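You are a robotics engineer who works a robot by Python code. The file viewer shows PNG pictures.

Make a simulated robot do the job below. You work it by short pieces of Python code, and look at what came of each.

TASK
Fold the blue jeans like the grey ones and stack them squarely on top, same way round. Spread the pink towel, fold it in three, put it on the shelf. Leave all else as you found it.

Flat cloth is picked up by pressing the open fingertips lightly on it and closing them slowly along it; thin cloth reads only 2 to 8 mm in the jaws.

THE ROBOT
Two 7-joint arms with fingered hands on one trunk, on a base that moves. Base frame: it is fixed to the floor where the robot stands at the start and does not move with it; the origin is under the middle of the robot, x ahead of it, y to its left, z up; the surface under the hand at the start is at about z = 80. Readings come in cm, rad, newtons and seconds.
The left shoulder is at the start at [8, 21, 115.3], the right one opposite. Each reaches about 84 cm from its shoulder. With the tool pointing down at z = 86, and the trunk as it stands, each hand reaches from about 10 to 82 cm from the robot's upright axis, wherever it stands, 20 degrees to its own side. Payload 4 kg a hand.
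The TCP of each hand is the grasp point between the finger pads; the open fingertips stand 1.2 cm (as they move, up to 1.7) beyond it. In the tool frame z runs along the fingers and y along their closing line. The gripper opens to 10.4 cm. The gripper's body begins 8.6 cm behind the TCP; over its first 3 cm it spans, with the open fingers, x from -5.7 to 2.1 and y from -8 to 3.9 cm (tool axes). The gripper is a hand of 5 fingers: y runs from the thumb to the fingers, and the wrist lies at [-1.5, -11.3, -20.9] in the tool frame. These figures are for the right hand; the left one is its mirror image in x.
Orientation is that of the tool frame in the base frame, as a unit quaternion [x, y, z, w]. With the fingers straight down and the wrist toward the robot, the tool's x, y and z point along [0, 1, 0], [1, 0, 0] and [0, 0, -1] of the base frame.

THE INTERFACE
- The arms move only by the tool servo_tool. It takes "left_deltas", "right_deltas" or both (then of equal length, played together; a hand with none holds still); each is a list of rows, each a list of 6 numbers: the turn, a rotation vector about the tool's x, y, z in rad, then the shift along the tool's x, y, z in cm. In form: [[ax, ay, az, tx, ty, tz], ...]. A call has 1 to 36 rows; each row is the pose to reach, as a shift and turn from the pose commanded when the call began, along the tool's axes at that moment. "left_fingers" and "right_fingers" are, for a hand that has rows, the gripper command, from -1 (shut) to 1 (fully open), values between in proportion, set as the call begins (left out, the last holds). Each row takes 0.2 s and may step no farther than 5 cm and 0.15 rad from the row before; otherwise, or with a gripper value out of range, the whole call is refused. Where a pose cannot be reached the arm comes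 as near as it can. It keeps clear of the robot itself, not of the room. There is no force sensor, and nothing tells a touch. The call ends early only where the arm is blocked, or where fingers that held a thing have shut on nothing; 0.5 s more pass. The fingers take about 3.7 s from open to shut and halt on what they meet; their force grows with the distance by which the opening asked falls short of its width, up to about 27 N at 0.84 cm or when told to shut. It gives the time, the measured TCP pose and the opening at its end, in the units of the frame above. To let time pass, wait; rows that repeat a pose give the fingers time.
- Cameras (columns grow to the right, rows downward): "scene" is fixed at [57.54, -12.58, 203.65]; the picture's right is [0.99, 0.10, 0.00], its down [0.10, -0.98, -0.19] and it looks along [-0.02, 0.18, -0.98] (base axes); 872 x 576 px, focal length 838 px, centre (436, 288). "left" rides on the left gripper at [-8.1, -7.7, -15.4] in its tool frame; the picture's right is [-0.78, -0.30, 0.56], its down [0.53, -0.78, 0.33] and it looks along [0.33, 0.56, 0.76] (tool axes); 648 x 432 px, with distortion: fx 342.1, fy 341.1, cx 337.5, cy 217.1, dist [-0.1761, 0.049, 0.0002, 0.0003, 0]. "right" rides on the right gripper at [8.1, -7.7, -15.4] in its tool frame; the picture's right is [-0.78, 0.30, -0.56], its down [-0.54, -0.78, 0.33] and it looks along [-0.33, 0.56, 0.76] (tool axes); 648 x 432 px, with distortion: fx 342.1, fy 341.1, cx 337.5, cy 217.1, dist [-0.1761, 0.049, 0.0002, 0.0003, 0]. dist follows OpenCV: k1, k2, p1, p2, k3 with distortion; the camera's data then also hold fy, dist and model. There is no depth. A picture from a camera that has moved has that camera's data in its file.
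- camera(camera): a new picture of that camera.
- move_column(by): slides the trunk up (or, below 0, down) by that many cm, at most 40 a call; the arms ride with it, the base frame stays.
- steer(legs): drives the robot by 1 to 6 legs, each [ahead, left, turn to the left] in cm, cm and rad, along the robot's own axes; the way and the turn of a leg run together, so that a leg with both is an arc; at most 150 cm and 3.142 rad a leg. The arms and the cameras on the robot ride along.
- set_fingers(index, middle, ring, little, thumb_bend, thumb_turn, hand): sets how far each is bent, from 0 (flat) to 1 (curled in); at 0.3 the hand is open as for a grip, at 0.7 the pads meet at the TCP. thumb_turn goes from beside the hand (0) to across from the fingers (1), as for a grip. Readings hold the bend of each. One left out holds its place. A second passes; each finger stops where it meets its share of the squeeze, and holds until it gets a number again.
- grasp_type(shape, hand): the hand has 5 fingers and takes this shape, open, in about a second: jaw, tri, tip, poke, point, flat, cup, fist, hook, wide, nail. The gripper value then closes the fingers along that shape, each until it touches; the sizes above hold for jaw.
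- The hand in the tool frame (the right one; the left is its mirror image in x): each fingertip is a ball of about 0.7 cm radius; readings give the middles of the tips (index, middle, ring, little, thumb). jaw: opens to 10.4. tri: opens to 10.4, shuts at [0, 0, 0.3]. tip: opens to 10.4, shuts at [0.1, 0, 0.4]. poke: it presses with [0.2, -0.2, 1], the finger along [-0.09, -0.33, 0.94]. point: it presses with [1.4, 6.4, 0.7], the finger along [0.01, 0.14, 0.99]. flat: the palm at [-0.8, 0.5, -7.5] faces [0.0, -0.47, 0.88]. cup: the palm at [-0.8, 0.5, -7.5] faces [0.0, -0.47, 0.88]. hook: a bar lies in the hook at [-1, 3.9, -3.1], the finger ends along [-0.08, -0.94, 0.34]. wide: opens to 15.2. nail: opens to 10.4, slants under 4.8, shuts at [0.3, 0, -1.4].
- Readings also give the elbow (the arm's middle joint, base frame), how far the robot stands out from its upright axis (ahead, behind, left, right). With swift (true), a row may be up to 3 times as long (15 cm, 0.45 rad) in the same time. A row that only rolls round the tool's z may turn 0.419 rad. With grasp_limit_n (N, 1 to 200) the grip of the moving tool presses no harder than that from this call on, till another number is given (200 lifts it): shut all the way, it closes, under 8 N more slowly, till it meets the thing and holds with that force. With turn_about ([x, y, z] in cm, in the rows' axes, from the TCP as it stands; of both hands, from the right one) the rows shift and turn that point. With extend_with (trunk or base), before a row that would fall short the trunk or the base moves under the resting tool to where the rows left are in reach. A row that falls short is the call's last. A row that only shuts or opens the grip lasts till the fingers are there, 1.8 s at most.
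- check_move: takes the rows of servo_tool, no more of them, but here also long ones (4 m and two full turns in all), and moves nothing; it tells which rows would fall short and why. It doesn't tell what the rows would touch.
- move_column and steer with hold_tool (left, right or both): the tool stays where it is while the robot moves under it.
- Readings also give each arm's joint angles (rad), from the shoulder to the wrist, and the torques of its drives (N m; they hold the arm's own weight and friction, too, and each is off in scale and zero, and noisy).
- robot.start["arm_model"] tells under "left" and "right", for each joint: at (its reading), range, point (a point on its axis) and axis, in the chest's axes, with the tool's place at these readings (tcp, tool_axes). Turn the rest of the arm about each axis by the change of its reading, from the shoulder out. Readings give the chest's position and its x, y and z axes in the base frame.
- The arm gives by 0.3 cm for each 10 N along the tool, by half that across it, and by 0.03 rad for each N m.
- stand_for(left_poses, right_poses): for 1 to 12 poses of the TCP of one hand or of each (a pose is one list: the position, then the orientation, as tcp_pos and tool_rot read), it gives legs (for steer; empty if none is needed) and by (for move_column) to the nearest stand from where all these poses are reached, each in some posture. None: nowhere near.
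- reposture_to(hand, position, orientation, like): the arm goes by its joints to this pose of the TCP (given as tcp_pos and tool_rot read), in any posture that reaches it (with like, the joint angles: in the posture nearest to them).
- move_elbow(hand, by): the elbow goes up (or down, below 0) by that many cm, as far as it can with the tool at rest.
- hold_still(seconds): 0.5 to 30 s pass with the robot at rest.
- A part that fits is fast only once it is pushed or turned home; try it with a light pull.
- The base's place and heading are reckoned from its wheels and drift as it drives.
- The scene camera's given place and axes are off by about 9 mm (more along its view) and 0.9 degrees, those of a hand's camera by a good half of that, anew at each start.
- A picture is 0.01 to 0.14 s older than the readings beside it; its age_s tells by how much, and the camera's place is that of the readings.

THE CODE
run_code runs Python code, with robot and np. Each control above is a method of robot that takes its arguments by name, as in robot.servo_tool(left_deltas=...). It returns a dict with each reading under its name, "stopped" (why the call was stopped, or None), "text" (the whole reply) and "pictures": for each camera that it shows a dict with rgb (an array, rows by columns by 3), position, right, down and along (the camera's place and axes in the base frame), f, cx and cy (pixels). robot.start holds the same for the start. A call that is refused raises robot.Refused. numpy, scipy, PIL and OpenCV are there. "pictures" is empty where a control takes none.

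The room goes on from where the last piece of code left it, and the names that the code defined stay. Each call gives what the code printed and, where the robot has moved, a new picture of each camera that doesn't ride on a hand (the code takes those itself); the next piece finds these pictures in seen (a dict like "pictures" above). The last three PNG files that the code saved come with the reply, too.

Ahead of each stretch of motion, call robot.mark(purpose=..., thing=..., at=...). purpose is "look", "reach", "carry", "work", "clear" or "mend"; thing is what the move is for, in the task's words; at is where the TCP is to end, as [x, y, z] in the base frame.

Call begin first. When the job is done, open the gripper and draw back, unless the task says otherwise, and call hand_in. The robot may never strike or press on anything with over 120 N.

Request:
begin()

```text
The code runs in /workdir/runs/start0.
time_s: 0.0
left_tcp_pos: [44.68, 35.28, 102.57]
left_tool_rot: [0.707, 0.707, -0.001, -0.001]
left_gripper_width: 10.37
left_shape: jaw
left_bend: [0.3, 0.3, 0.3, 0.3, 0.3, 0.97]
left_fingertips: [[-0.63, 5.79, 0.35], [1.15, 5.95, 0.36], [2.76, 6.04, 0.01], [4.29, 5.69, -1.93], [0.01, -5.9, 0.27]]
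left_joint angles: [0.963, 0.956, -0.48, 1.937, 0.799, -2.014, 0.103]
left_joint torques: [0.89, 10.94, 2.08, 2.38, -0.06, 0.62, -0.01]
left_elbow: [20.7, 40.8, 96.6]
right_tcp_pos: [48.44, -9.45, 96.11]
right_tool_rot: [0.707, 0.707, -0.001, 0.001]
right_gripper_width: 10.37
right_shape: jaw
right_bend: [0.3, 0.3, 0.3, 0.3, 0.3, 0.97]
right_fingertips: [[0.57, 5.85, 0.3], [-1.12, 5.92, 0.32], [-2.82, 5.91, -0.07], [-4.24, 5.74, -1.98], [0.0, -5.93, 0.17]]
right_joint angles: [-1.056, 0.93, 0.93, 1.943, -0.759, -1.696, -0.34]
right_joint torques: [0.39, 9.99, -2.92, 2.74, 0.29, 0.81, 0.03]
right_elbow: [18.1, 0.1, 96.4]
trunk travel left (down, up): [-52.8, 31.2]
robot x, y, heading: [0.16, -0.4, 0.001]
stands out: [56.0, 27.0, 48.0, 30.0]
chest position: [0.26, 0.16, 115.33]
chest axes: [[1.0, 0.0, -0.0023], [0.0, 1.0, -0.0014], [0.0023, 0.0014, 1.0]]
at 0 s; pictures: scene
```

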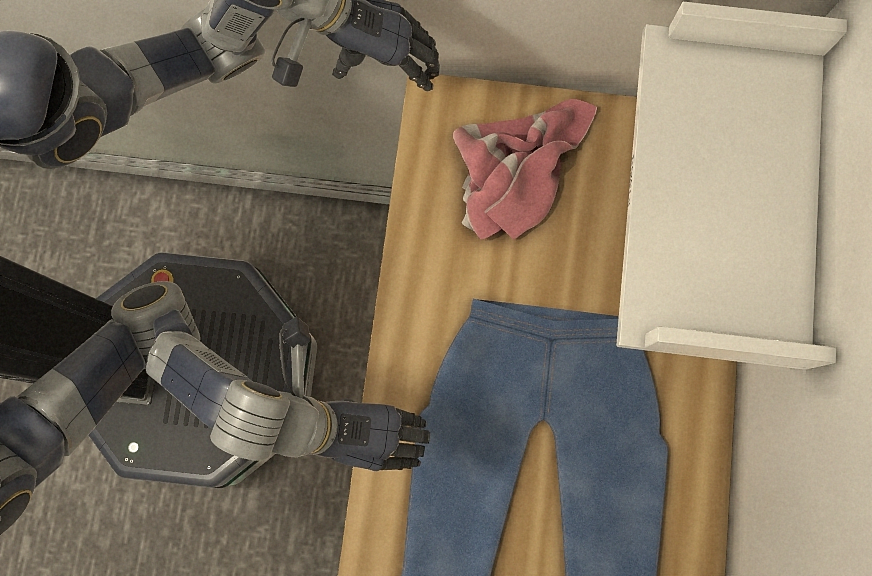

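```python
from PIL import Image
import json
print(robot.start.keys())
P={}
for c in ['scene','left','right']:
    r=robot.camera(camera=c)
    p=r['pictures'][c]; P[c]=p
    print(c,{k:v for k,v in p.items() if k!='rgb'})
    im=Image.fromarray(p['rgb']); im=im.resize((im.width*2,im.height*2),Image.LANCZOS); im.save(f'{c}.png')
print(robot.start['arm_model'])
print(r['text'])
```

```text
dict_keys(['stopped', 'text', 'time_s', 'left_tcp_pos', 'left_tool_rot', 'left_gripper_width', 'left_shape', 'left_bend', 'left_fingertips', 'left_joint angles', 'left_joint torques', 'left_elbow', 'right_tcp_pos', 'right_tool_rot', 'right_gripper_width', 'right_shape', 'right_bend', 'right_fingertips', 'right_joint angles', 'right_joint torques', 'right_elbow', 'trunk travel left (down, up)', 'robot x, y, heading', 'stands out', 'chest position', 'chest axes', 'pictures', 'arm_model'])
scene {'position': array([ 57.54, -12.58, 203.65]), 'right': array([0.995 , 0.0995, 0.    ]), 'down': array([ 0.0978, -0.9778, -0.1855]), 'along': array([-0.0185,  0.1846, -0.9826]), 'f': 838.3, 'cx': 436.0, 'cy': 288.0, 'age_s': 0.045}
left {'position': array([ 37.07,  27.2 , 117.98]), 'right': array([-0.2975, -0.7765, -0.5555]), 'down': array([-0.7772,  0.5349, -0.3313]), 'along': array([ 0.5545,  0.3332, -0.7626]), 'f': 342.1, 'cx': 337.5, 'cy': 217.1, 'fy': 341.1, 'dist': array([-0.1761,  0.049 ,  0.0002,  0.0003,  0.    ]), 'model': 'radial', 'age_s': 0.037}
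right {'position': array([ 40.74,  -1.31, 111.5 ]), 'right': array([ 0.2963, -0.7756,  0.5575]), 'down': array([-0.7769, -0.5352, -0.3316]), 'along': array([ 0.5555, -0.3349, -0.7611]), 'f': 342.1, 'cx': 337.5, 'cy': 217.1, 'fy': 341.1, 'dist': array([-0.1761,  0.049 ,  0.0002,  0.0003,  0.    ]), 'model': 'radial', 'age_s': 0.014}
{'left': {'at': [0.96272, 0.95627, -0.47927, 1.93662, 0.79901, -2.01376, 0.10332], 'range': [[-1.8675, 1.8675], [-1.15192, 2.16421], [-2.56563, 2.56563], [0.03491, 2.56563], [-2.86234, 2.86234], [-2.00713, 2.00713], [-3.00197, 3.00197]], 'point': [[7.72, 20.83, 7.06], [7.74, 20.84, 0.06], [11.95, 26.88, -5.12], [20.44, 40.67, -18.64], [23.48, 38.4, -9.59], [32.81, 36.46, 8.44], [37.04, 36.47, 2.86]], 'axis': [[-0.0023, -0.0014, 1.0], [0.8208, -0.5712, 0.0011], [-0.468, -0.6714, 0.5746], [0.5773, -0.7246, -0.3765], [-0.4574, 0.095, -0.8842], [-0.0822, -0.9945, -0.0643], [-0.6039, -0.0017, 0.7971]], 'slides': [False, False, False, False, False, False, False], 'tcp': [44.21, 35.0, -12.45], 'tool_axes': [[0.0, 1.0, 0.0021], [1.0, 0.0, 0.0026], [0.0026, 0.0021, -1.0]]}, 'right': {'at': [-1.05592, 0.92956, 0.93044, 1.94308, -0.75957, -1.69594, -0.34121], 'range': [[-1.8675, 1.8675], [-1.15192, 2.16421], [-2.56563, 2.56563], [0.03491, 2.56563], [-2.86234, 2.86234], [-2.00713, 2.00713], [-3.00197, 3.00197]], 'point': [[7.72, -21.17, 7.0], [7.74, -21.16, 0.0], [11.3, -14.87, -5.37], [17.87, -0.04, -18.85], [22.92, -4.47, -11.71], [36.57, -11.26, 1.85], [40.81, -11.25, -3.73]], 'axis': [[0.0023, 0.0014, -1.0], [0.8704, -0.4924, 0.0013], [0.3959, 0.6983, -0.5963], [0.2853, -0.7108, -0.6429], [0.6691, -0.3326, 0.6646], [-0.2657, -0.9422, -0.2041], [0.6052, 0.0018, -0.7961]], 'slides': [False, False, False, False, False, False, False], 'tcp': [48.01, -9.71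, -19.02], 'tool_axes': [[-0.0007, 1.0, 0.0018], [1.0, 0.0007, 0.0042], [0.0042, 0.0018, -1.0]]}}
taken
at 0 s; pictures: scene.png, left.png, right.png
```

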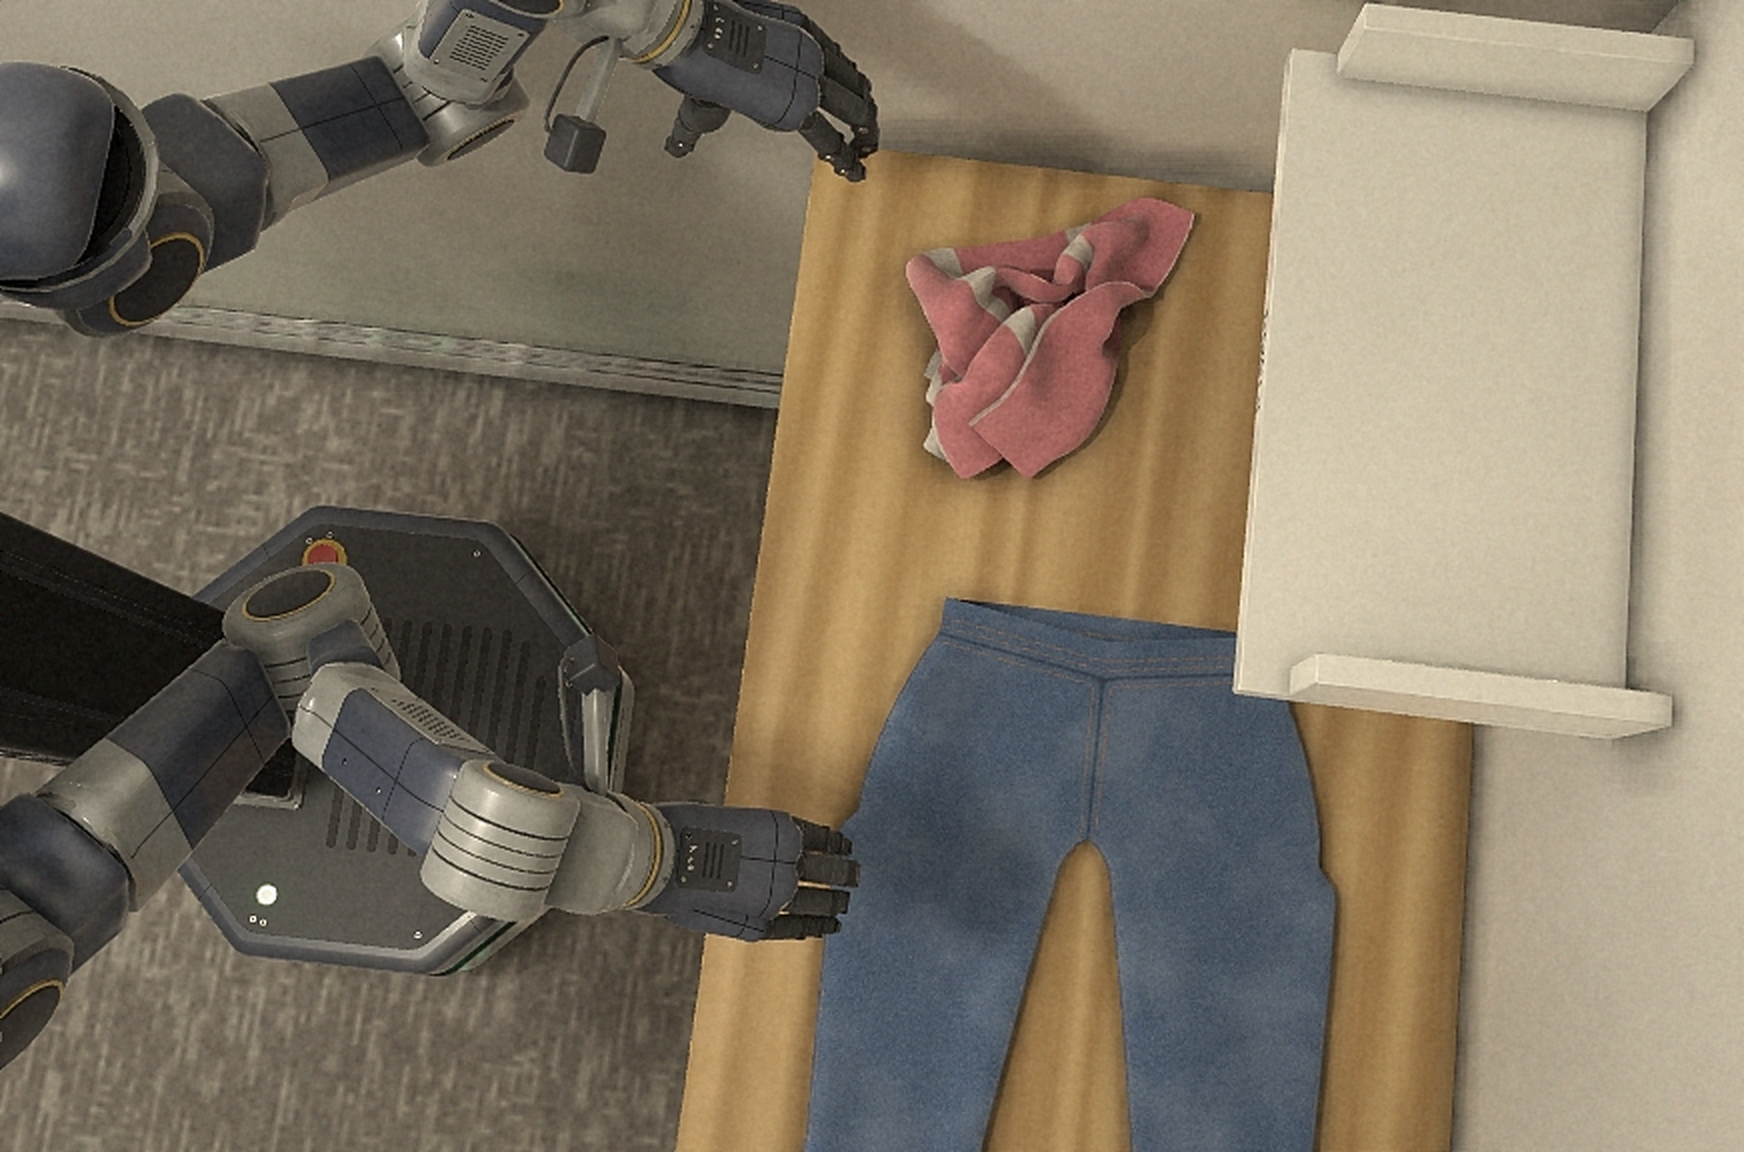

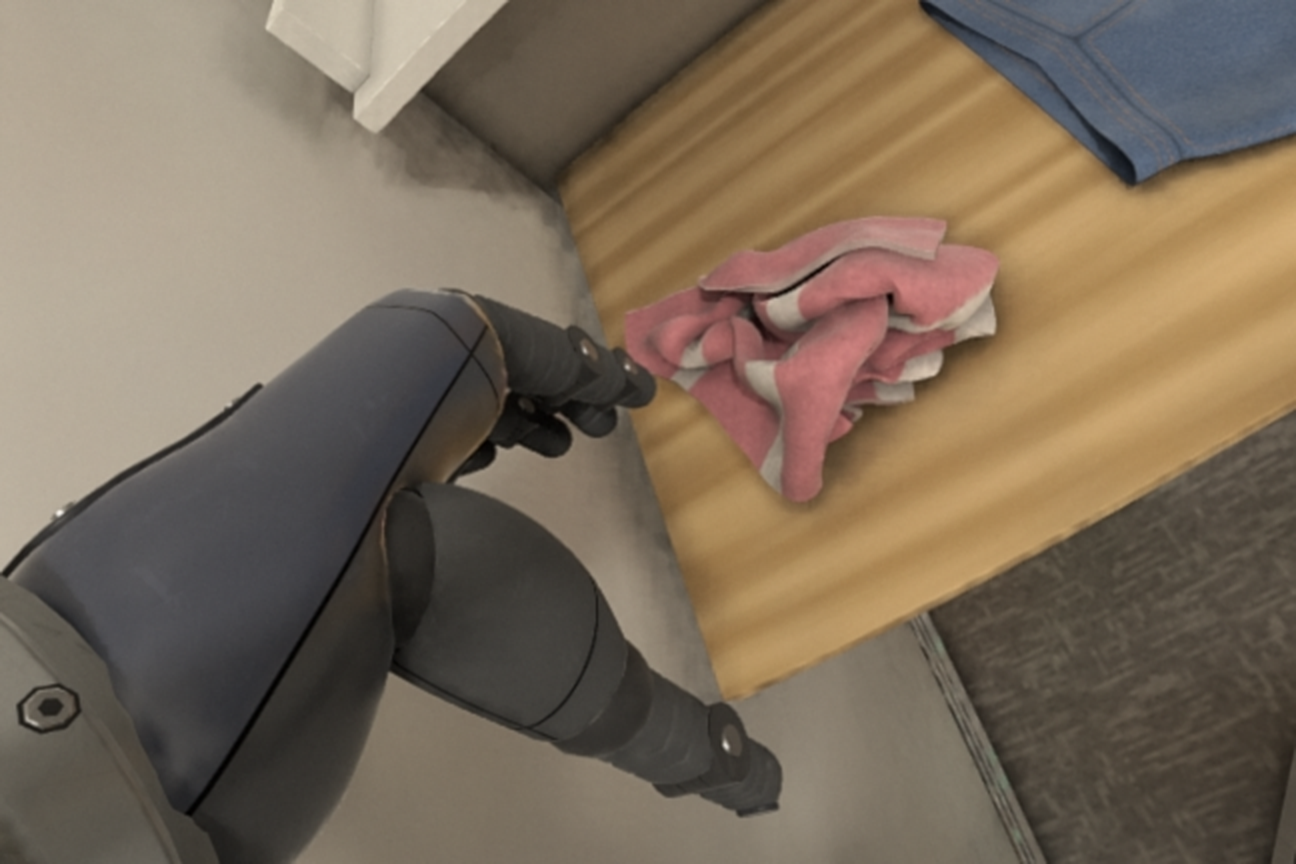

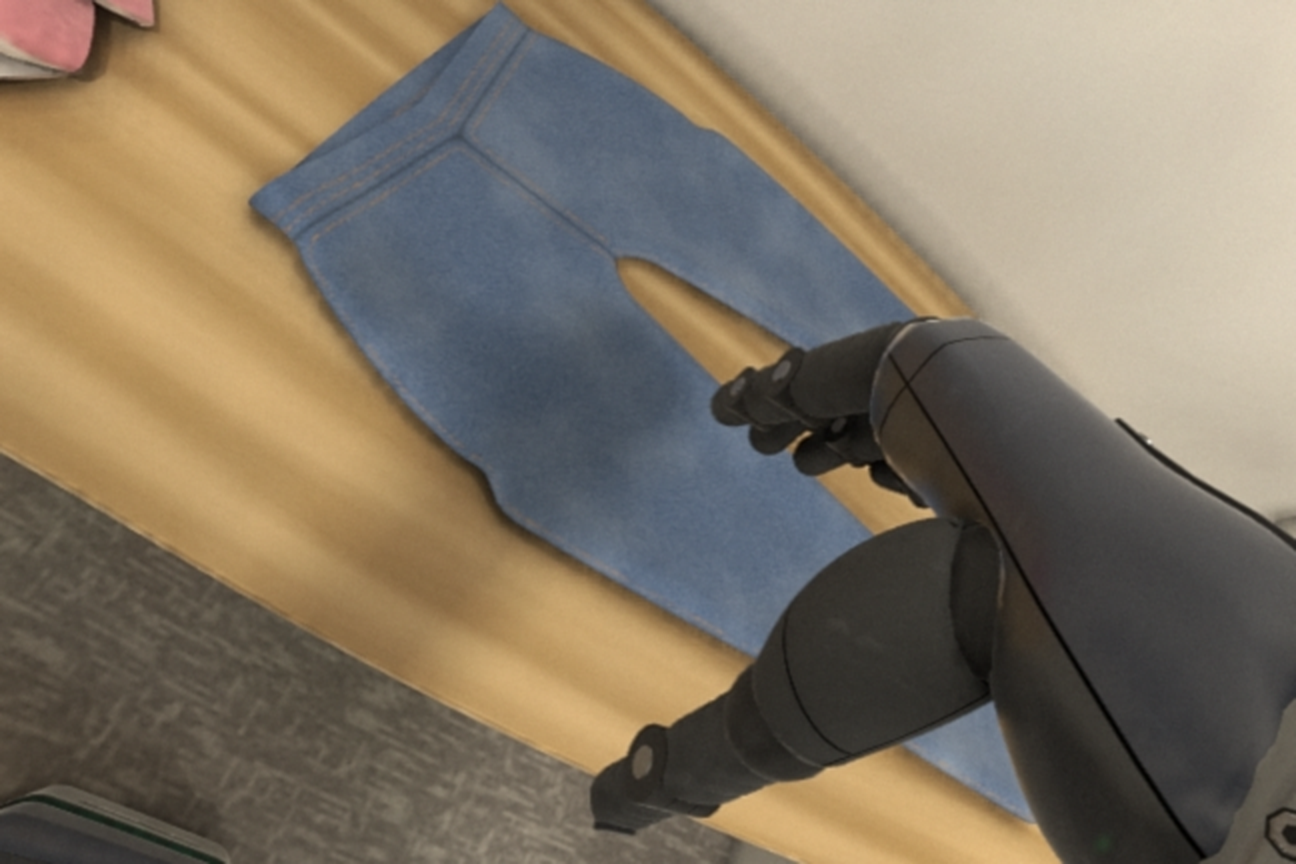

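```python
import cv2
from scipy.spatial.transform import Rotation as Rot
from PIL import ImageDraw
def Kof(p):
    return np.array([[p['f'],0,p['cx']],[0,p.get('fy',p['f']),p['cy']],[0,0,1.]])
def ray(p,u,v):
    if 'dist' in p:
        xy=cv2.undistortPointsIter(np.array([[[u,v]]],float),Kof(p),np.array(p['dist'],float),None,None,(3,100,1e-9))[0,0]
    else: xy=np.array([(u-p['cx'])/p['f'],(v-p['cy'])/p['f']])
    d=xy[0]*np.array(p['right'])+xy[1]*np.array(p['down'])+np.array(p['along'])
    return d/np.linalg.norm(d)
def onz(p,u,v,z=80.):
    d=ray(p,u,v); o=np.array(p['position']); return o+d*(z-o[2])/d[2]
def proj(p,X):
    X=np.asarray(X,float); D=X-np.array(p['position'])
    zc=D@np.array(p['along']); x=D@np.array(p['right'])/zc; y=D@np.array(p['down'])/zc
    bad=zc<=0.5
    if 'dist' in p:
        k1,k2,p1,p2,k3=p['dist']; r2=x*x+y*y; bad=bad|(r2>2.6)
        s=1+k1*r2+k2*r2*r2+k3*r2**3
        x,y=x*s+2*p1*x*y+p2*(r2+2*x*x), y*s+p1*(r2+2*y*y)+2*p2*x*y
    u=p['f']*x+p['cx']; v=p.get('fy',p['f'])*y+p['cy']
    return np.where(bad,-1e4,u),np.where(bad,-1e4,v)
def tri(obs):
    A=np.zeros((3,3));b=np.zeros(3)
    for p,u,v in obs:
        d=ray(p,u,v);M=np.eye(3)-np.outer(d,d);A+=M;b+=M@np.array(p['position'])
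    X=np.linalg.solve(A,b)
    res=[round(float(np.linalg.norm(np.cross(X-np.array(p['position']),ray(p,u,v)))),2) for p,u,v in obs]
    return X.round(2),res
def ortho(p,xr=(30,100),yr=(-100,55),z=80.,s=8,grid=10,name=None):
    # as seen from the robot: up = +x, left = +y
    ys=np.arange(yr[1],yr[0],-1/s); xs=np.arange(xr[1],xr[0],-1/s)
    Y,X=np.meshgrid(ys,xs)
    u,v=proj(p,np.stack([X,Y,np.full_like(X,z)],-1))
    img=cv2.remap(np.ascontiguousarray(p['rgb']),u.astype(np.float32),v.astype(np.float32),cv2.INTER_CUBIC)
    im=Image.fromarray(img); d=ImageDraw.Draw(im,'RGBA')
    if grid:
        for x in range(int(np.ceil(xr[0]/grid)*grid),int(xr[1])+1,grid):
            r=(xr[1]-x)*s; d.line([(0,r),(im.width,r)],fill=(255,255,255,70)); d.text((2,r-11),f'x{x}',fill=(255,255,0,255))
        for y in range(int(np.ceil(yr[0]/grid)*grid),int(yr[1])+1,grid):
            c=(yr[1]-y)*s; d.line([(c,0),(c,im.height)],fill=(255,255,255,70)); d.text((c+2,2),f'y{y}',fill=(255,255,0,255))
    if name: im.save(name)
    return im
ortho(P['scene'],(30,110),(-100,60),s=9,name='o1.png')
ortho(P['right'],(30,110),(-100,60),s=9,name='o2.png')
ortho(P['left'],(30,110),(-100,60),s=9,name='o3.png')
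print('waist near', tri([(P['scene'],473,299),(P['left'],567,92),(P['right'],125,101)]))
print('crotch', tri([(P['scene'],543,420),(P['right'],309,129)]))
print('yoke', tri([(P['scene'],551,339),(P['left'],539,20),(P['right'],231,68)]))
print('table corner', tri([(P['scene'],408,74),(P['left'],363,350)]))
print('waist far', tri([(P['left'],460,2),(P['right'],250,1)]))
print('shelf corner', tri([(P['scene'],646,25),(P['left'],134,14)]))
```

```text
waist near (array([60.73, 10.21, 80.04]), [0.7, 0.05, 0.65])
crotch (array([72.72, -7.12, 80.01]), [0.17, 0.17])
yoke (array([72.97,  5.01, 80.07]), [0.33, 0.11, 0.31])
table corner (array([46.87, 47.31, 76.63]), [1.26, 1.26])
waist far (array([85.92,  9.98, 80.58]), [0.13, 0.13])
shelf corner (array([ 76.96,  40.7 , 112.17]), [2.0, 2.0])
at 0 s; pictures: o1.png, o2.png, o3.png
```

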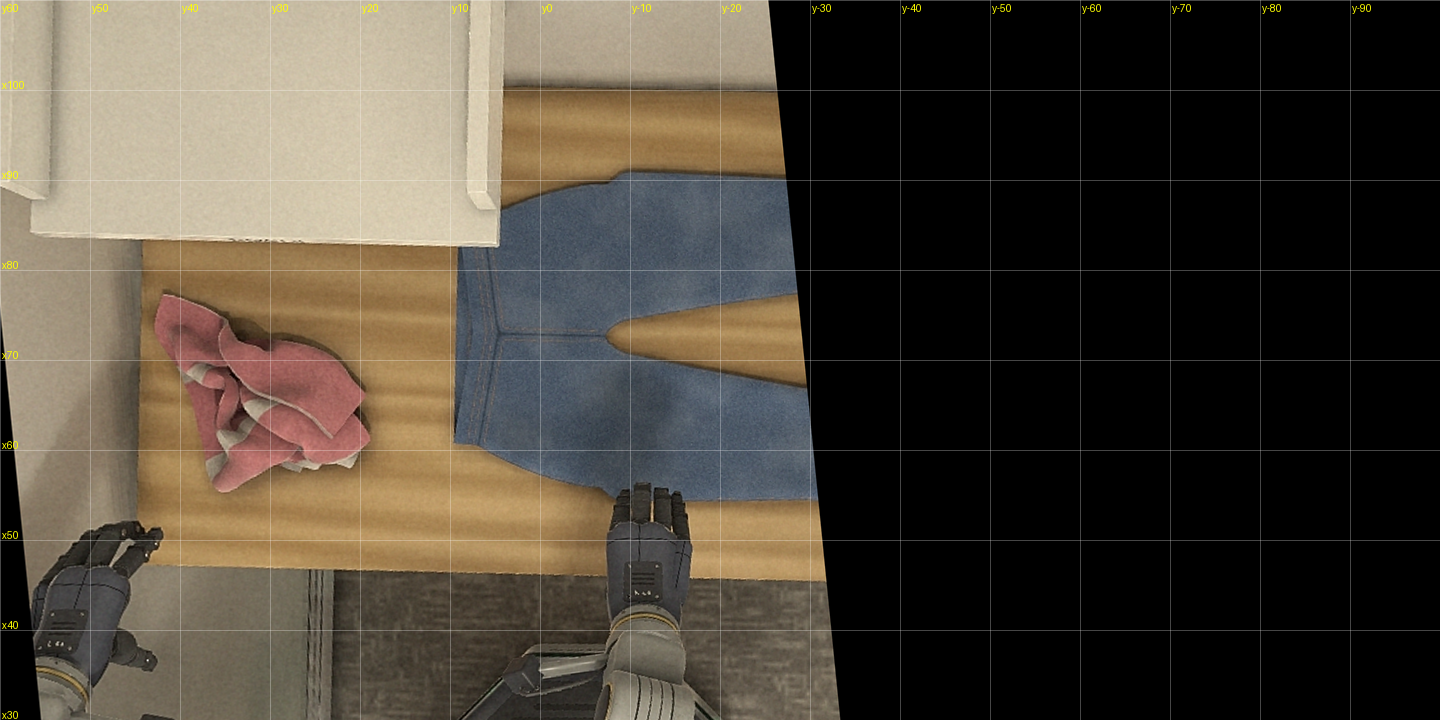

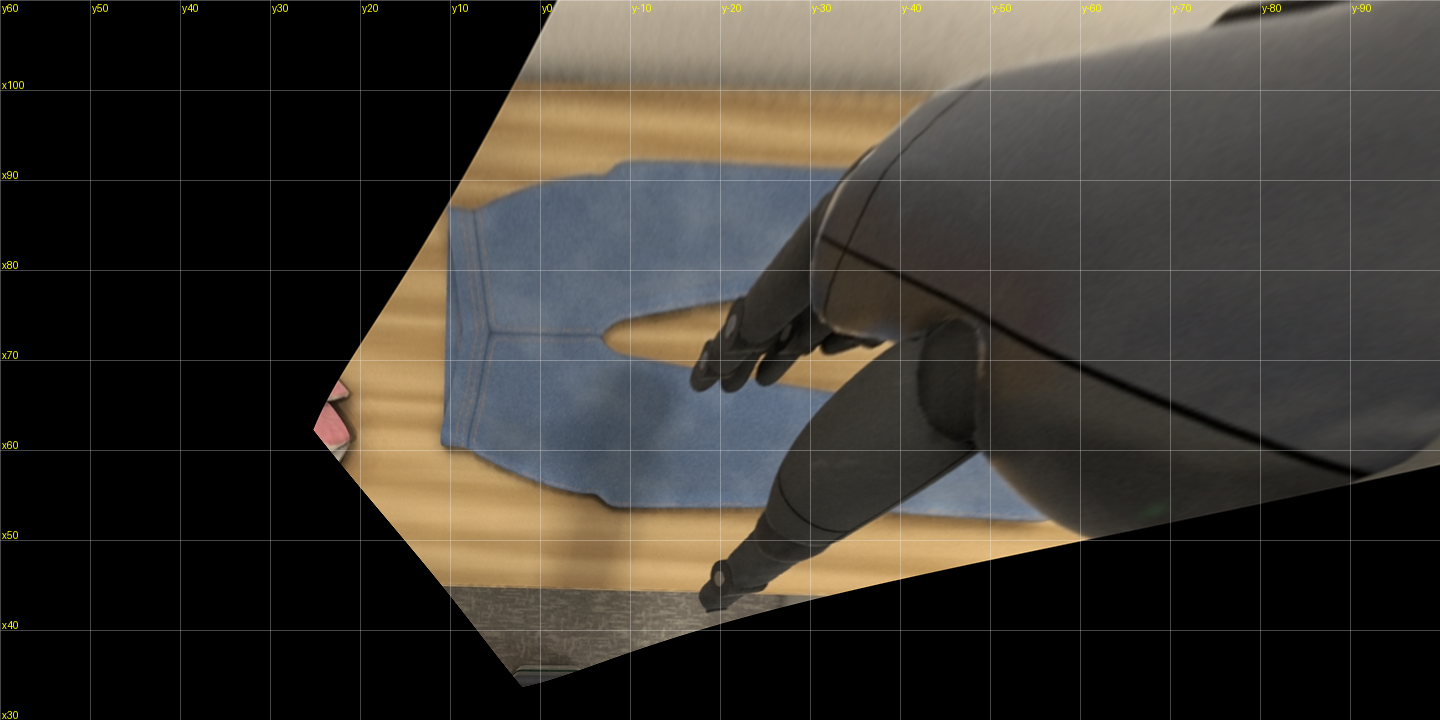

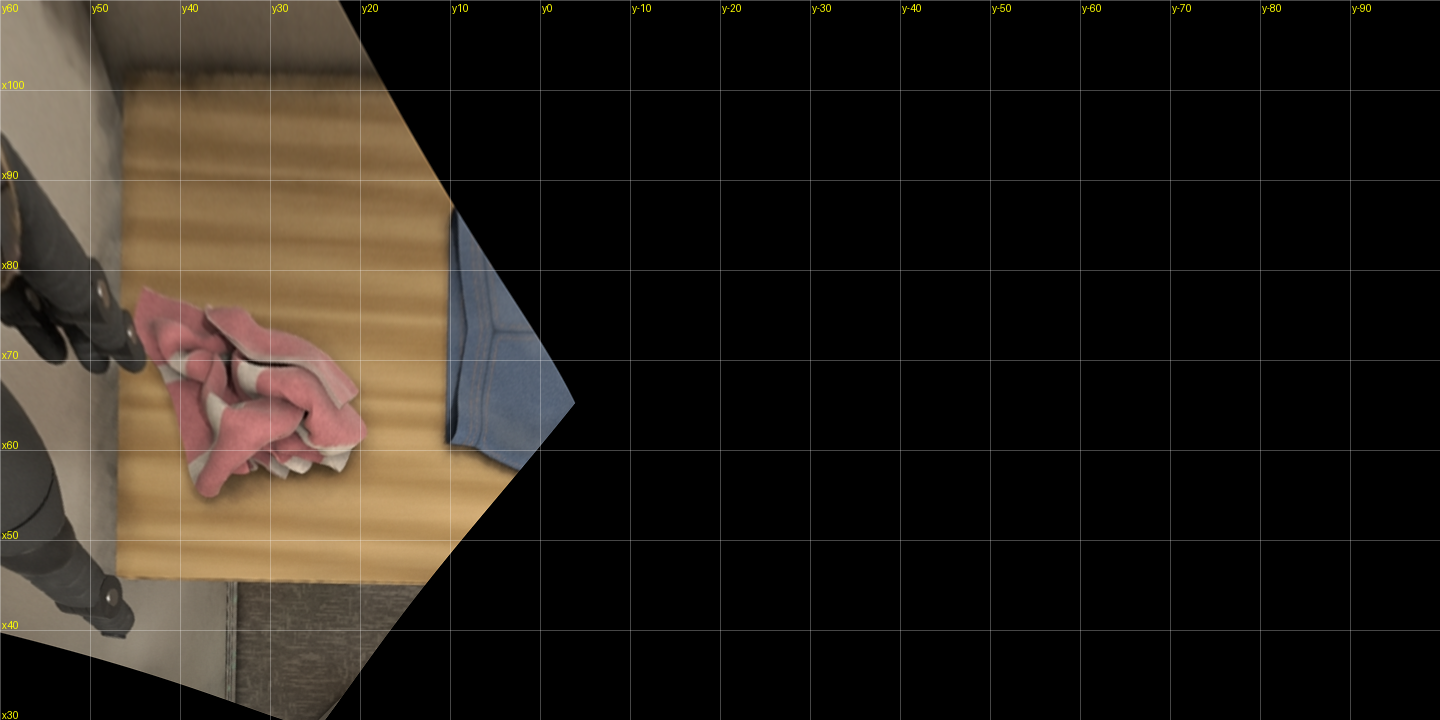

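```python
from scipy.spatial.transform import Slerp
from scipy.interpolate import PchipInterpolator
R0=np.array([[0,1,0],[1,0,0],[0,0,-1.]]).T
def ori(yaw=0,pitch=0,roll=0):
    # yaw about base z (deg); pitch>0: fingers point away from the wrist side (forward); roll about the closing line
    return Rot.from_euler('z',yaw,degrees=True)*Rot.from_matrix(R0)*Rot.from_euler('x',-pitch,degrees=True)*Rot.from_euler('y',roll,degrees=True)
S={'last':robot.start}
CMD={}
def sync(r=None,hands=('left','right')):
    r=r or S['last']
    for h in hands: CMD[h]=(np.array(r[h+'_tcp_pos'],float),Rot.from_quat(r[h+'_tool_rot']))
sync()
def show(r,full=False):
    print('t',r['time_s'],'stopped',r['stopped'],'base',r.get('robot x, y, heading'),'chest',r.get('chest position'),'out',r.get('stands out'))
    for h in ('left','right'):
        print(' ',h,r[h+'_tcp_pos'],'w',r[h+'_gripper_width'],'elbow',r[h+'_elbow'],'q',r[h+'_joint angles'])
        if full: print('    tips',r[h+'_fingertips'],'bend',r[h+'_bend'],'tau',r[h+'_joint torques'])
def path(start,wps,n=None,v=4.0,w=0.12,ease=True):
    ps=[start[0]]+[np.array(p,float) for p,_ in wps]; rs=[start[1]]
    for _,r in wps: rs.append(rs[-1] if r is None else r)
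    seg=[max(np.linalg.norm(ps[i+1]-ps[i])/v,(rs[i+1]*rs[i].inv()).magnitude()/w,1e-3) for i in range(len(ps)-1)]
    t=np.r_[0,np.cumsum(seg)]
    f=PchipInterpolator(t,np.array(ps)) if len(ps)>2 else (lambda s:ps[0]+np.outer(s/t[-1],ps[1]-ps[0]))
    sl=Slerp(t,Rot.concatenate(rs))
    def gen(n):
        s=np.arange(1,n+1)/n
        if ease: s=0.6*s+0.4*(3*s*s-2*s**3)
        s=np.clip(s*t[-1],0,t[-1]); return [(p,r) for p,r in zip(f(s),sl(s))]
    if n is not None: return gen(n)
    n=max(1,int(np.ceil(t[-1])))
    while True:
        g=gen(n); q=[start]+g
        if all(np.linalg.norm(q[i+1][0]-q[i][0])<=min(4.9,v*1.2) and (q[i+1][1]*q[i][1].inv()).magnitude()<=min(0.147,w*1.2) for i in range(n)): return g
        n+=1
def rows(start,poses):
    p0,r0=start
    return [[float(a) for a in np.r_[(r0.inv()*r).as_rotvec(),r0.inv().apply(p-p0)]] for p,r in poses]
def plan(L=None,R=None,n=None,**kw):
    W={h:x for h,x in (('left',L),('right',R)) if x}
    N=max([len(path(CMD[h],W[h],**kw)) for h in W]+[n or 0])
    return {h:path(CMD[h],W[h],n=N,**kw) for h in W}
def play(G,lf=None,rf=None,quiet=False,**ex):
    N=len(next(iter(G.values())))
    for i in range(0,N,36):
        a={h+'_deltas':rows(CMD[h],G[h][i:i+36]) for h in G}
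        if i==0:
            if lf is not None: a['left_fingers']=lf
            if rf is not None: a['right_fingers']=rf
        r=robot.servo_tool(**a,**ex); S['last']=r
        if r['stopped']:
            print('STOPPED',r['stopped']); sync(r,list(G)); show(r); return r
        for h in G: CMD[h]=G[h][i:i+36][-1]
    if not quiet:
        show(r)
        for h in G: print('  err',h,(np.array(r[h+'_tcp_pos'])-CMD[h][0]).round(2),round((Rot.from_quat(r[h+'_tool_rot'])*CMD[h][1].inv()).magnitude(),3))
    return r
def go(L=None,R=None,lf=None,rf=None,n=None,v=4.0,w=0.12,ease=True,quiet=False,**ex):
    return play(plan(L,R,n=n,v=v,w=w,ease=ease),lf,rf,quiet,**ex)
def check(L=None,R=None,**kw):
    G=plan(L,R,**kw); N=len(next(iter(G.values()))); idx=np.unique(np.linspace(0,N-1,min(N,36)).round().astype(int))
    r=robot.check_move(**{h+'_deltas':rows(CMD[h],[G[h][i] for i in idx]) for h in G}); print(N,'rows:',r['text']); return r
HIST=[]
def snap(c,save=True,k=2):
    p=robot.camera(camera=c)['pictures'][c]; P[c]=p; HIST.append((c,p))
    if save:
        im=Image.fromarray(p['rgb']); im.resize((int(im.width*k),int(im.height*k)),Image.LANCZOS).save(f'{c}.png')
    return p
P0=dict(P)
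print(ori(0,20).apply([0,0,1]))
print('wall at floor',onz(P['scene'],300,195,0),onz(P['scene'],100,168,0))
check(R=[((42,-45,114),ori(-45,10))])
```

```text
[ 0.34202014  0.         -0.93969262]
wall at floor [17.15556876 46.04405405  0.        ] [-34.33384328  48.0622193    0.        ]
11 rows: every row is in reach
right fingertips at the last pose, as now bent (base frame): [[46.4, -48.8, 114.6], [45.3, -50.1, 114.6], [44.0, -51.2, 114.9], [42.6, -51.9, 116.8], [37.8, -41.1, 112.7]]
at 0 s; pictures: scene
```

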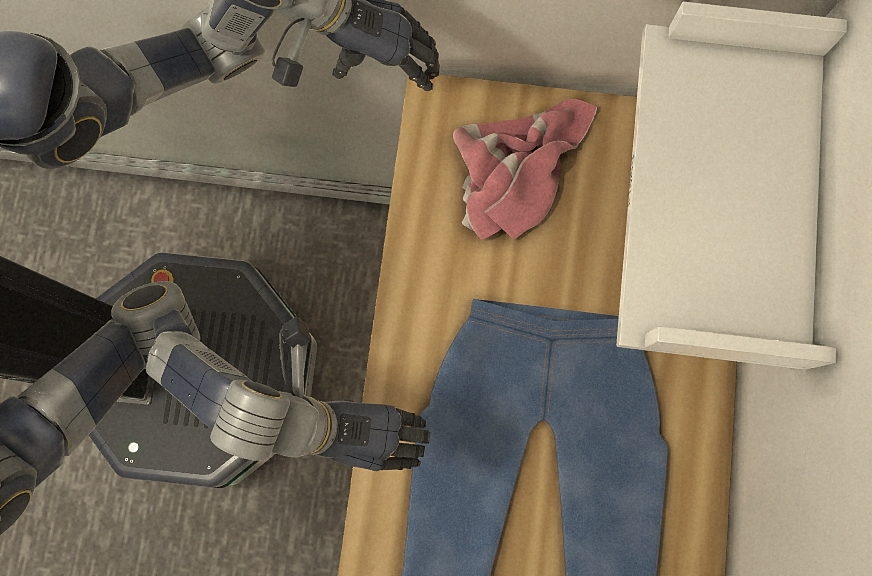

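```python
robot.mark(purpose='look',thing='grey jeans',at=[42,-45,114])
go(R=[((42,-45,114),ori(-45,10))])
p=snap('right'); ortho(p,(20,110),(-150,10),s=9,name='o2.png')
```

```text
t 2.7 stopped None base [0.16, -0.4, 0.001] chest [0.28, 0.05, 115.36] out [52.0, 27.0, 48.0, 53.0]
  left [44.69, 35.21, 102.61] w 10.37 elbow [20.6, 40.8, 96.6] q [0.963, 0.956, -0.478, 1.936, 0.799, -2.014, 0.103]
  right [41.99, -45.15, 113.92] w 10.37 elbow [37.0, -13.3, 114.1] q [-0.209, 1.573, 0.838, 1.894, -1.182, -1.703, -0.712]
  err right [-0.01 -0.15 -0.08] 0.007
at 3 s; pictures: scene, right.png, o2.png
```

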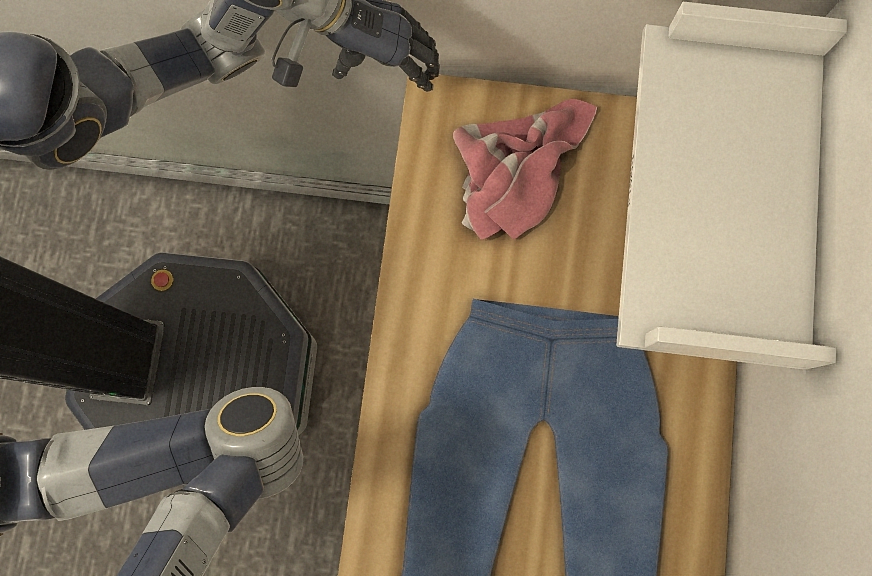

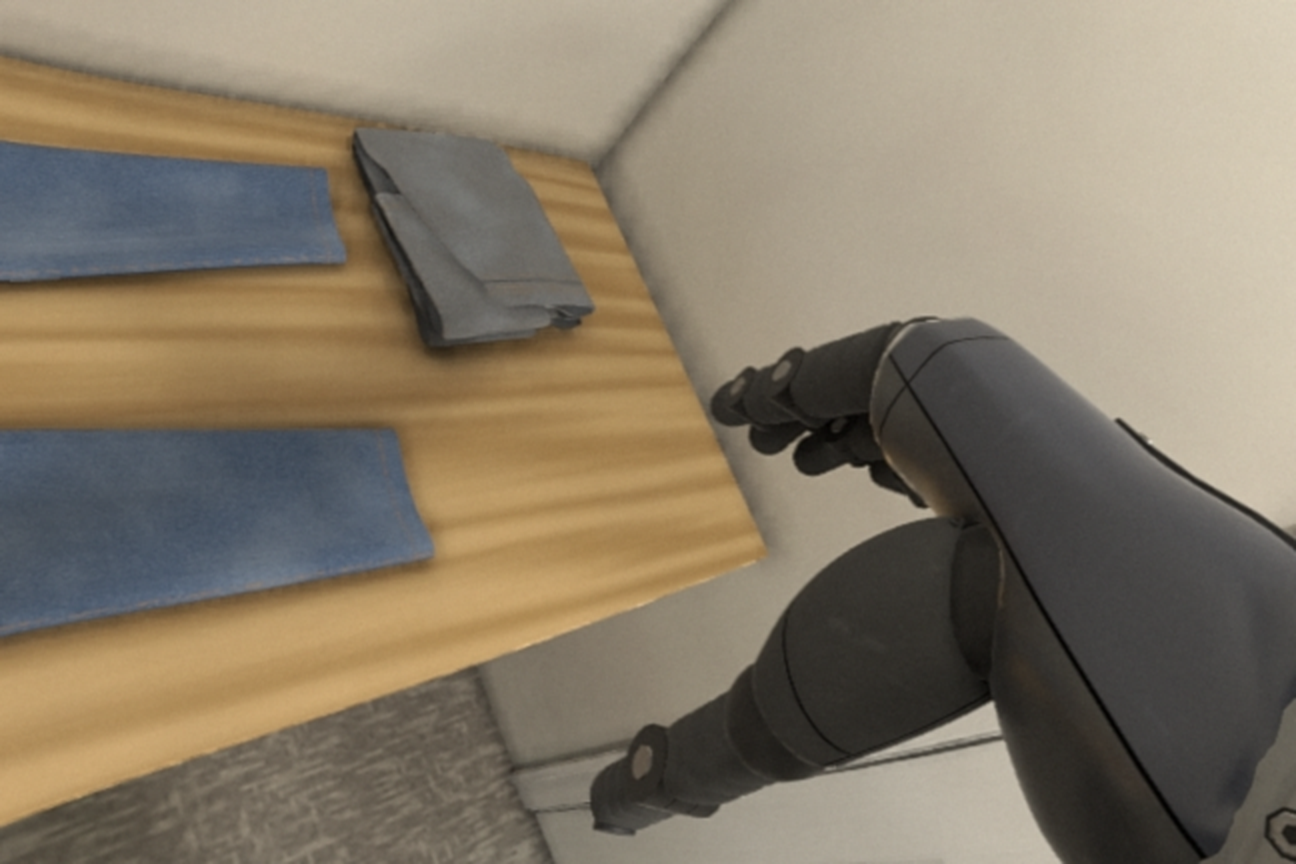

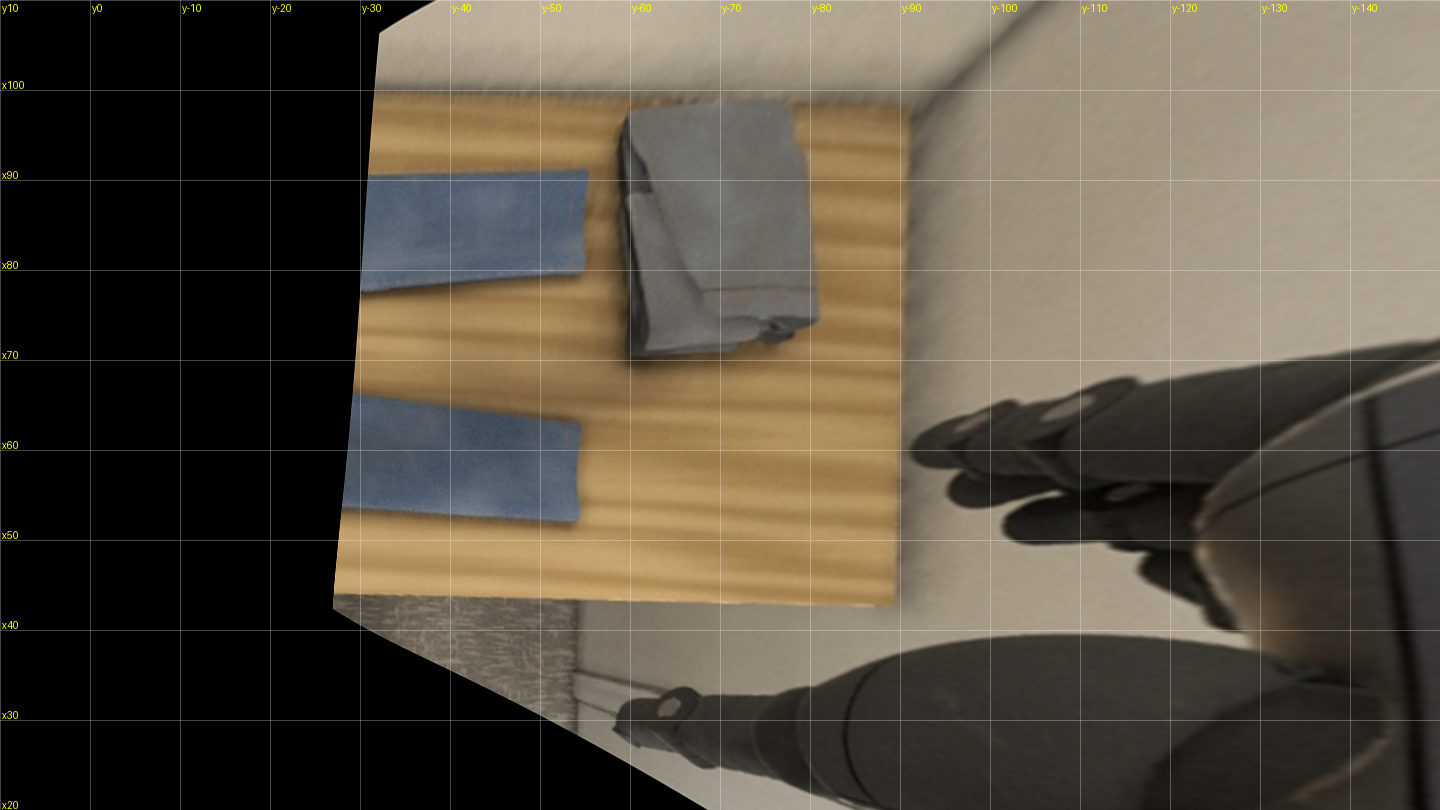

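```python
def zoom(p,box,k=8,name='z.png',gamma=1.0,gain=1.0):
    a=p['rgb'][box[1]:box[3],box[0]:box[2]].astype(float)/255
    a=np.clip((a*gain)**gamma,0,1)
    im=Image.fromarray((a*255).astype(np.uint8)); im=im.resize((im.width*k,im.height*k),Image.BICUBIC)
    d=ImageDraw.Draw(im); st=10 if k>=5 else 20 if k>=3 else 50
    for u in range((box[0]//st+1)*st,box[2],st): d.line([((u-box[0]+.5)*k,0),((u-box[0]+.5)*k,6)],fill='yellow'); d.text(((u-box[0])*k-4,8),str(u),fill='yellow')
    for v in range((box[1]//st+1)*st,box[3],st): d.line([(0,(v-box[1]+.5)*k),(6,(v-box[1]+.5)*k)],fill='yellow'); d.text((8,(v-box[1])*k),str(v),fill='yellow')
    im.save(name)
PR1=P['right']
zoom(PR1,(160,50,315,190),8,gamma=0.7,gain=1.3)
print(PR1['position'])
```

```text
[ 40.5  -32.21 127.8 ]
at 3 s; pictures: z.png
```

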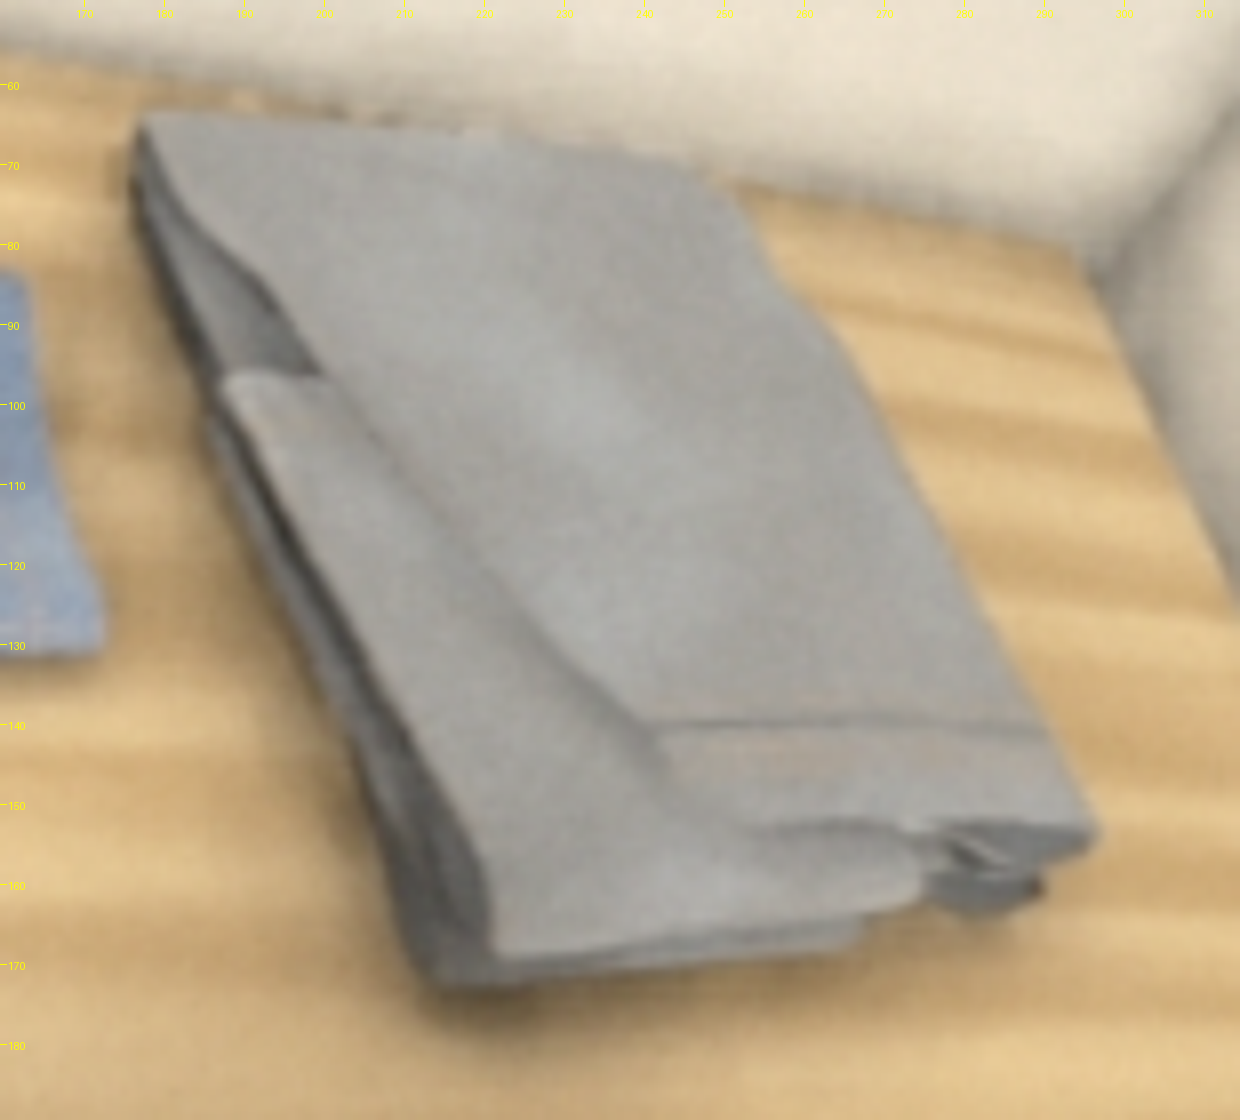

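```python
ps=P0['scene']
def onx(p,u,v,x0,sl=0.02):
    d=ray(p,u,v); o=np.array(p['position']); n=np.array([1,-sl,0]); return o+d*(x0-n@o)/(n@d)
print('table back edge',onz(ps,736,365).round(1),onz(ps,726,570).round(1))
print('shelf back',onx(ps,823,56,100.2).round(1),onx(ps,814,340,100.2).round(1))
for z in (108,112,116,120): print(z,[onz(ps,u,v,z).round(1) for u,v in ((646,25),(617,345),(669,38),(646,347))])
for nm,(u,v) in dict(hemFarOut=(163,84),hemFarIn=(173,131),hemNearIn=(198,215),hemNearOut=(217,278)).items(): print(nm,onz(PR1,u,v,80.3).round(1))
for nm,(u,v,z) in dict(nl_bot=(213,172,80),nl_top=(221,168,82.5),hem=(187,96,82.5),fl=(177,64,83),fr=(248,72,83),wr=(297,153,83.5),wl=(249,153,83.5),nr_bot=(266,167,80.5)).items(): print(nm,onz(PR1,u,v,z).round(1))
zoom(ps,(590,0,872,380),3,'z.png')
zoom(P0['left'],(110,0,330,130),5,'z2.png')
AM=robot.start['arm_model']
def fk(h,q):
    m=AM[h]; Rm=np.eye(3); t=np.zeros(3); pts=[]
    for i in range(7):
        a=np.array(m['axis'][i]); a=a/np.linalg.norm(a); c=np.array(m['point'][i])
        pts.append(Rm@c+t)
        Ri=Rot.from_rotvec(a*(q[i]-m['at'][i])).as_matrix()
        t=t+Rm@(c-Ri@c); Rm=Rm@Ri
    return Rm@np.array(m['tcp'])+t, Rm@np.array(m['tool_axes']).T, np.array(pts)
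r=S['last']; p_,R_,pts=fk('right',r['right_joint angles']); print(p_+r['chest position'],pts+r['chest position'])
print(np.linalg.norm(pts[3]-pts[1]),np.linalg.norm(pts[5]-pts[3]),R_.T@(pts[5]-p_))
```

```text
table back edge [100.4   3.5  80. ] [100.  -25.6  80. ]
shelf back [101.   40.1 105.8] [100.3   4.  106.3]
108 [array([ 78.2,  40.8, 108. ]), array([ 77. ,   0.8, 108. ]), array([ 81.2,  39.4, 108. ]), array([ 80.4,   0.9, 108. ])]
112 [array([ 77.4,  38.6, 112. ]), array([ 76.2,   0.3, 112. ]), array([ 80.2,  37.2, 112. ]), array([ 79.4,   0.4, 112. ])]
116 [array([ 76.5,  36.4, 116. ]), array([ 75.4,  -0.3, 116. ]), array([ 79.2,  35. , 116. ]), array([ 78.5,  -0.2, 116. ])]
120 [array([ 75.6,  34.1, 120. ]), array([ 74.6,  -0.8, 120. ]), array([ 78.2,  32.9, 120. ]), array([ 77.5,  -0.8, 120. ])]
hemFarOut [ 90.8 -55.3  80.3]
hemFarIn [ 79.4 -54.7  80.3]
hemNearIn [ 62.6 -54.5  80.3]
hemNearOut [ 51.9 -54.1  80.3]
nl_bot [ 70.7 -59.8  80. ]
nl_top [ 69.8 -60.1  82.5]
hem [ 86.  -58.2  82.5]
fl [ 93.9 -58.   83. ]
fr [ 94.8 -74.4  83. ]
wr [ 72.2 -77.4  83.5]
wl [ 72.2 -66.1  83.5]
nr_bot [ 71.  -71.   80.5]
[ 41.68953879 -45.32897832 114.03306851] [[  8.         -21.12       122.36      ]
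 [  8.0188328  -21.11298958 115.35999313]
 [ 16.8257035  -19.23898601 115.40169497]
 [ 37.06191283 -13.42745428 114.16632818]
 [ 33.50801333 -20.61924582 119.80147972]
 [ 30.09401011 -36.05644319 132.69867783]
 [ 33.72891982 -39.64656463 127.90153707]]
30.066472795700246 30.06776997184498 [ -1.50516558 -11.35275839 -20.92134493]
at 3 s; pictures: z.png, z2.png
```

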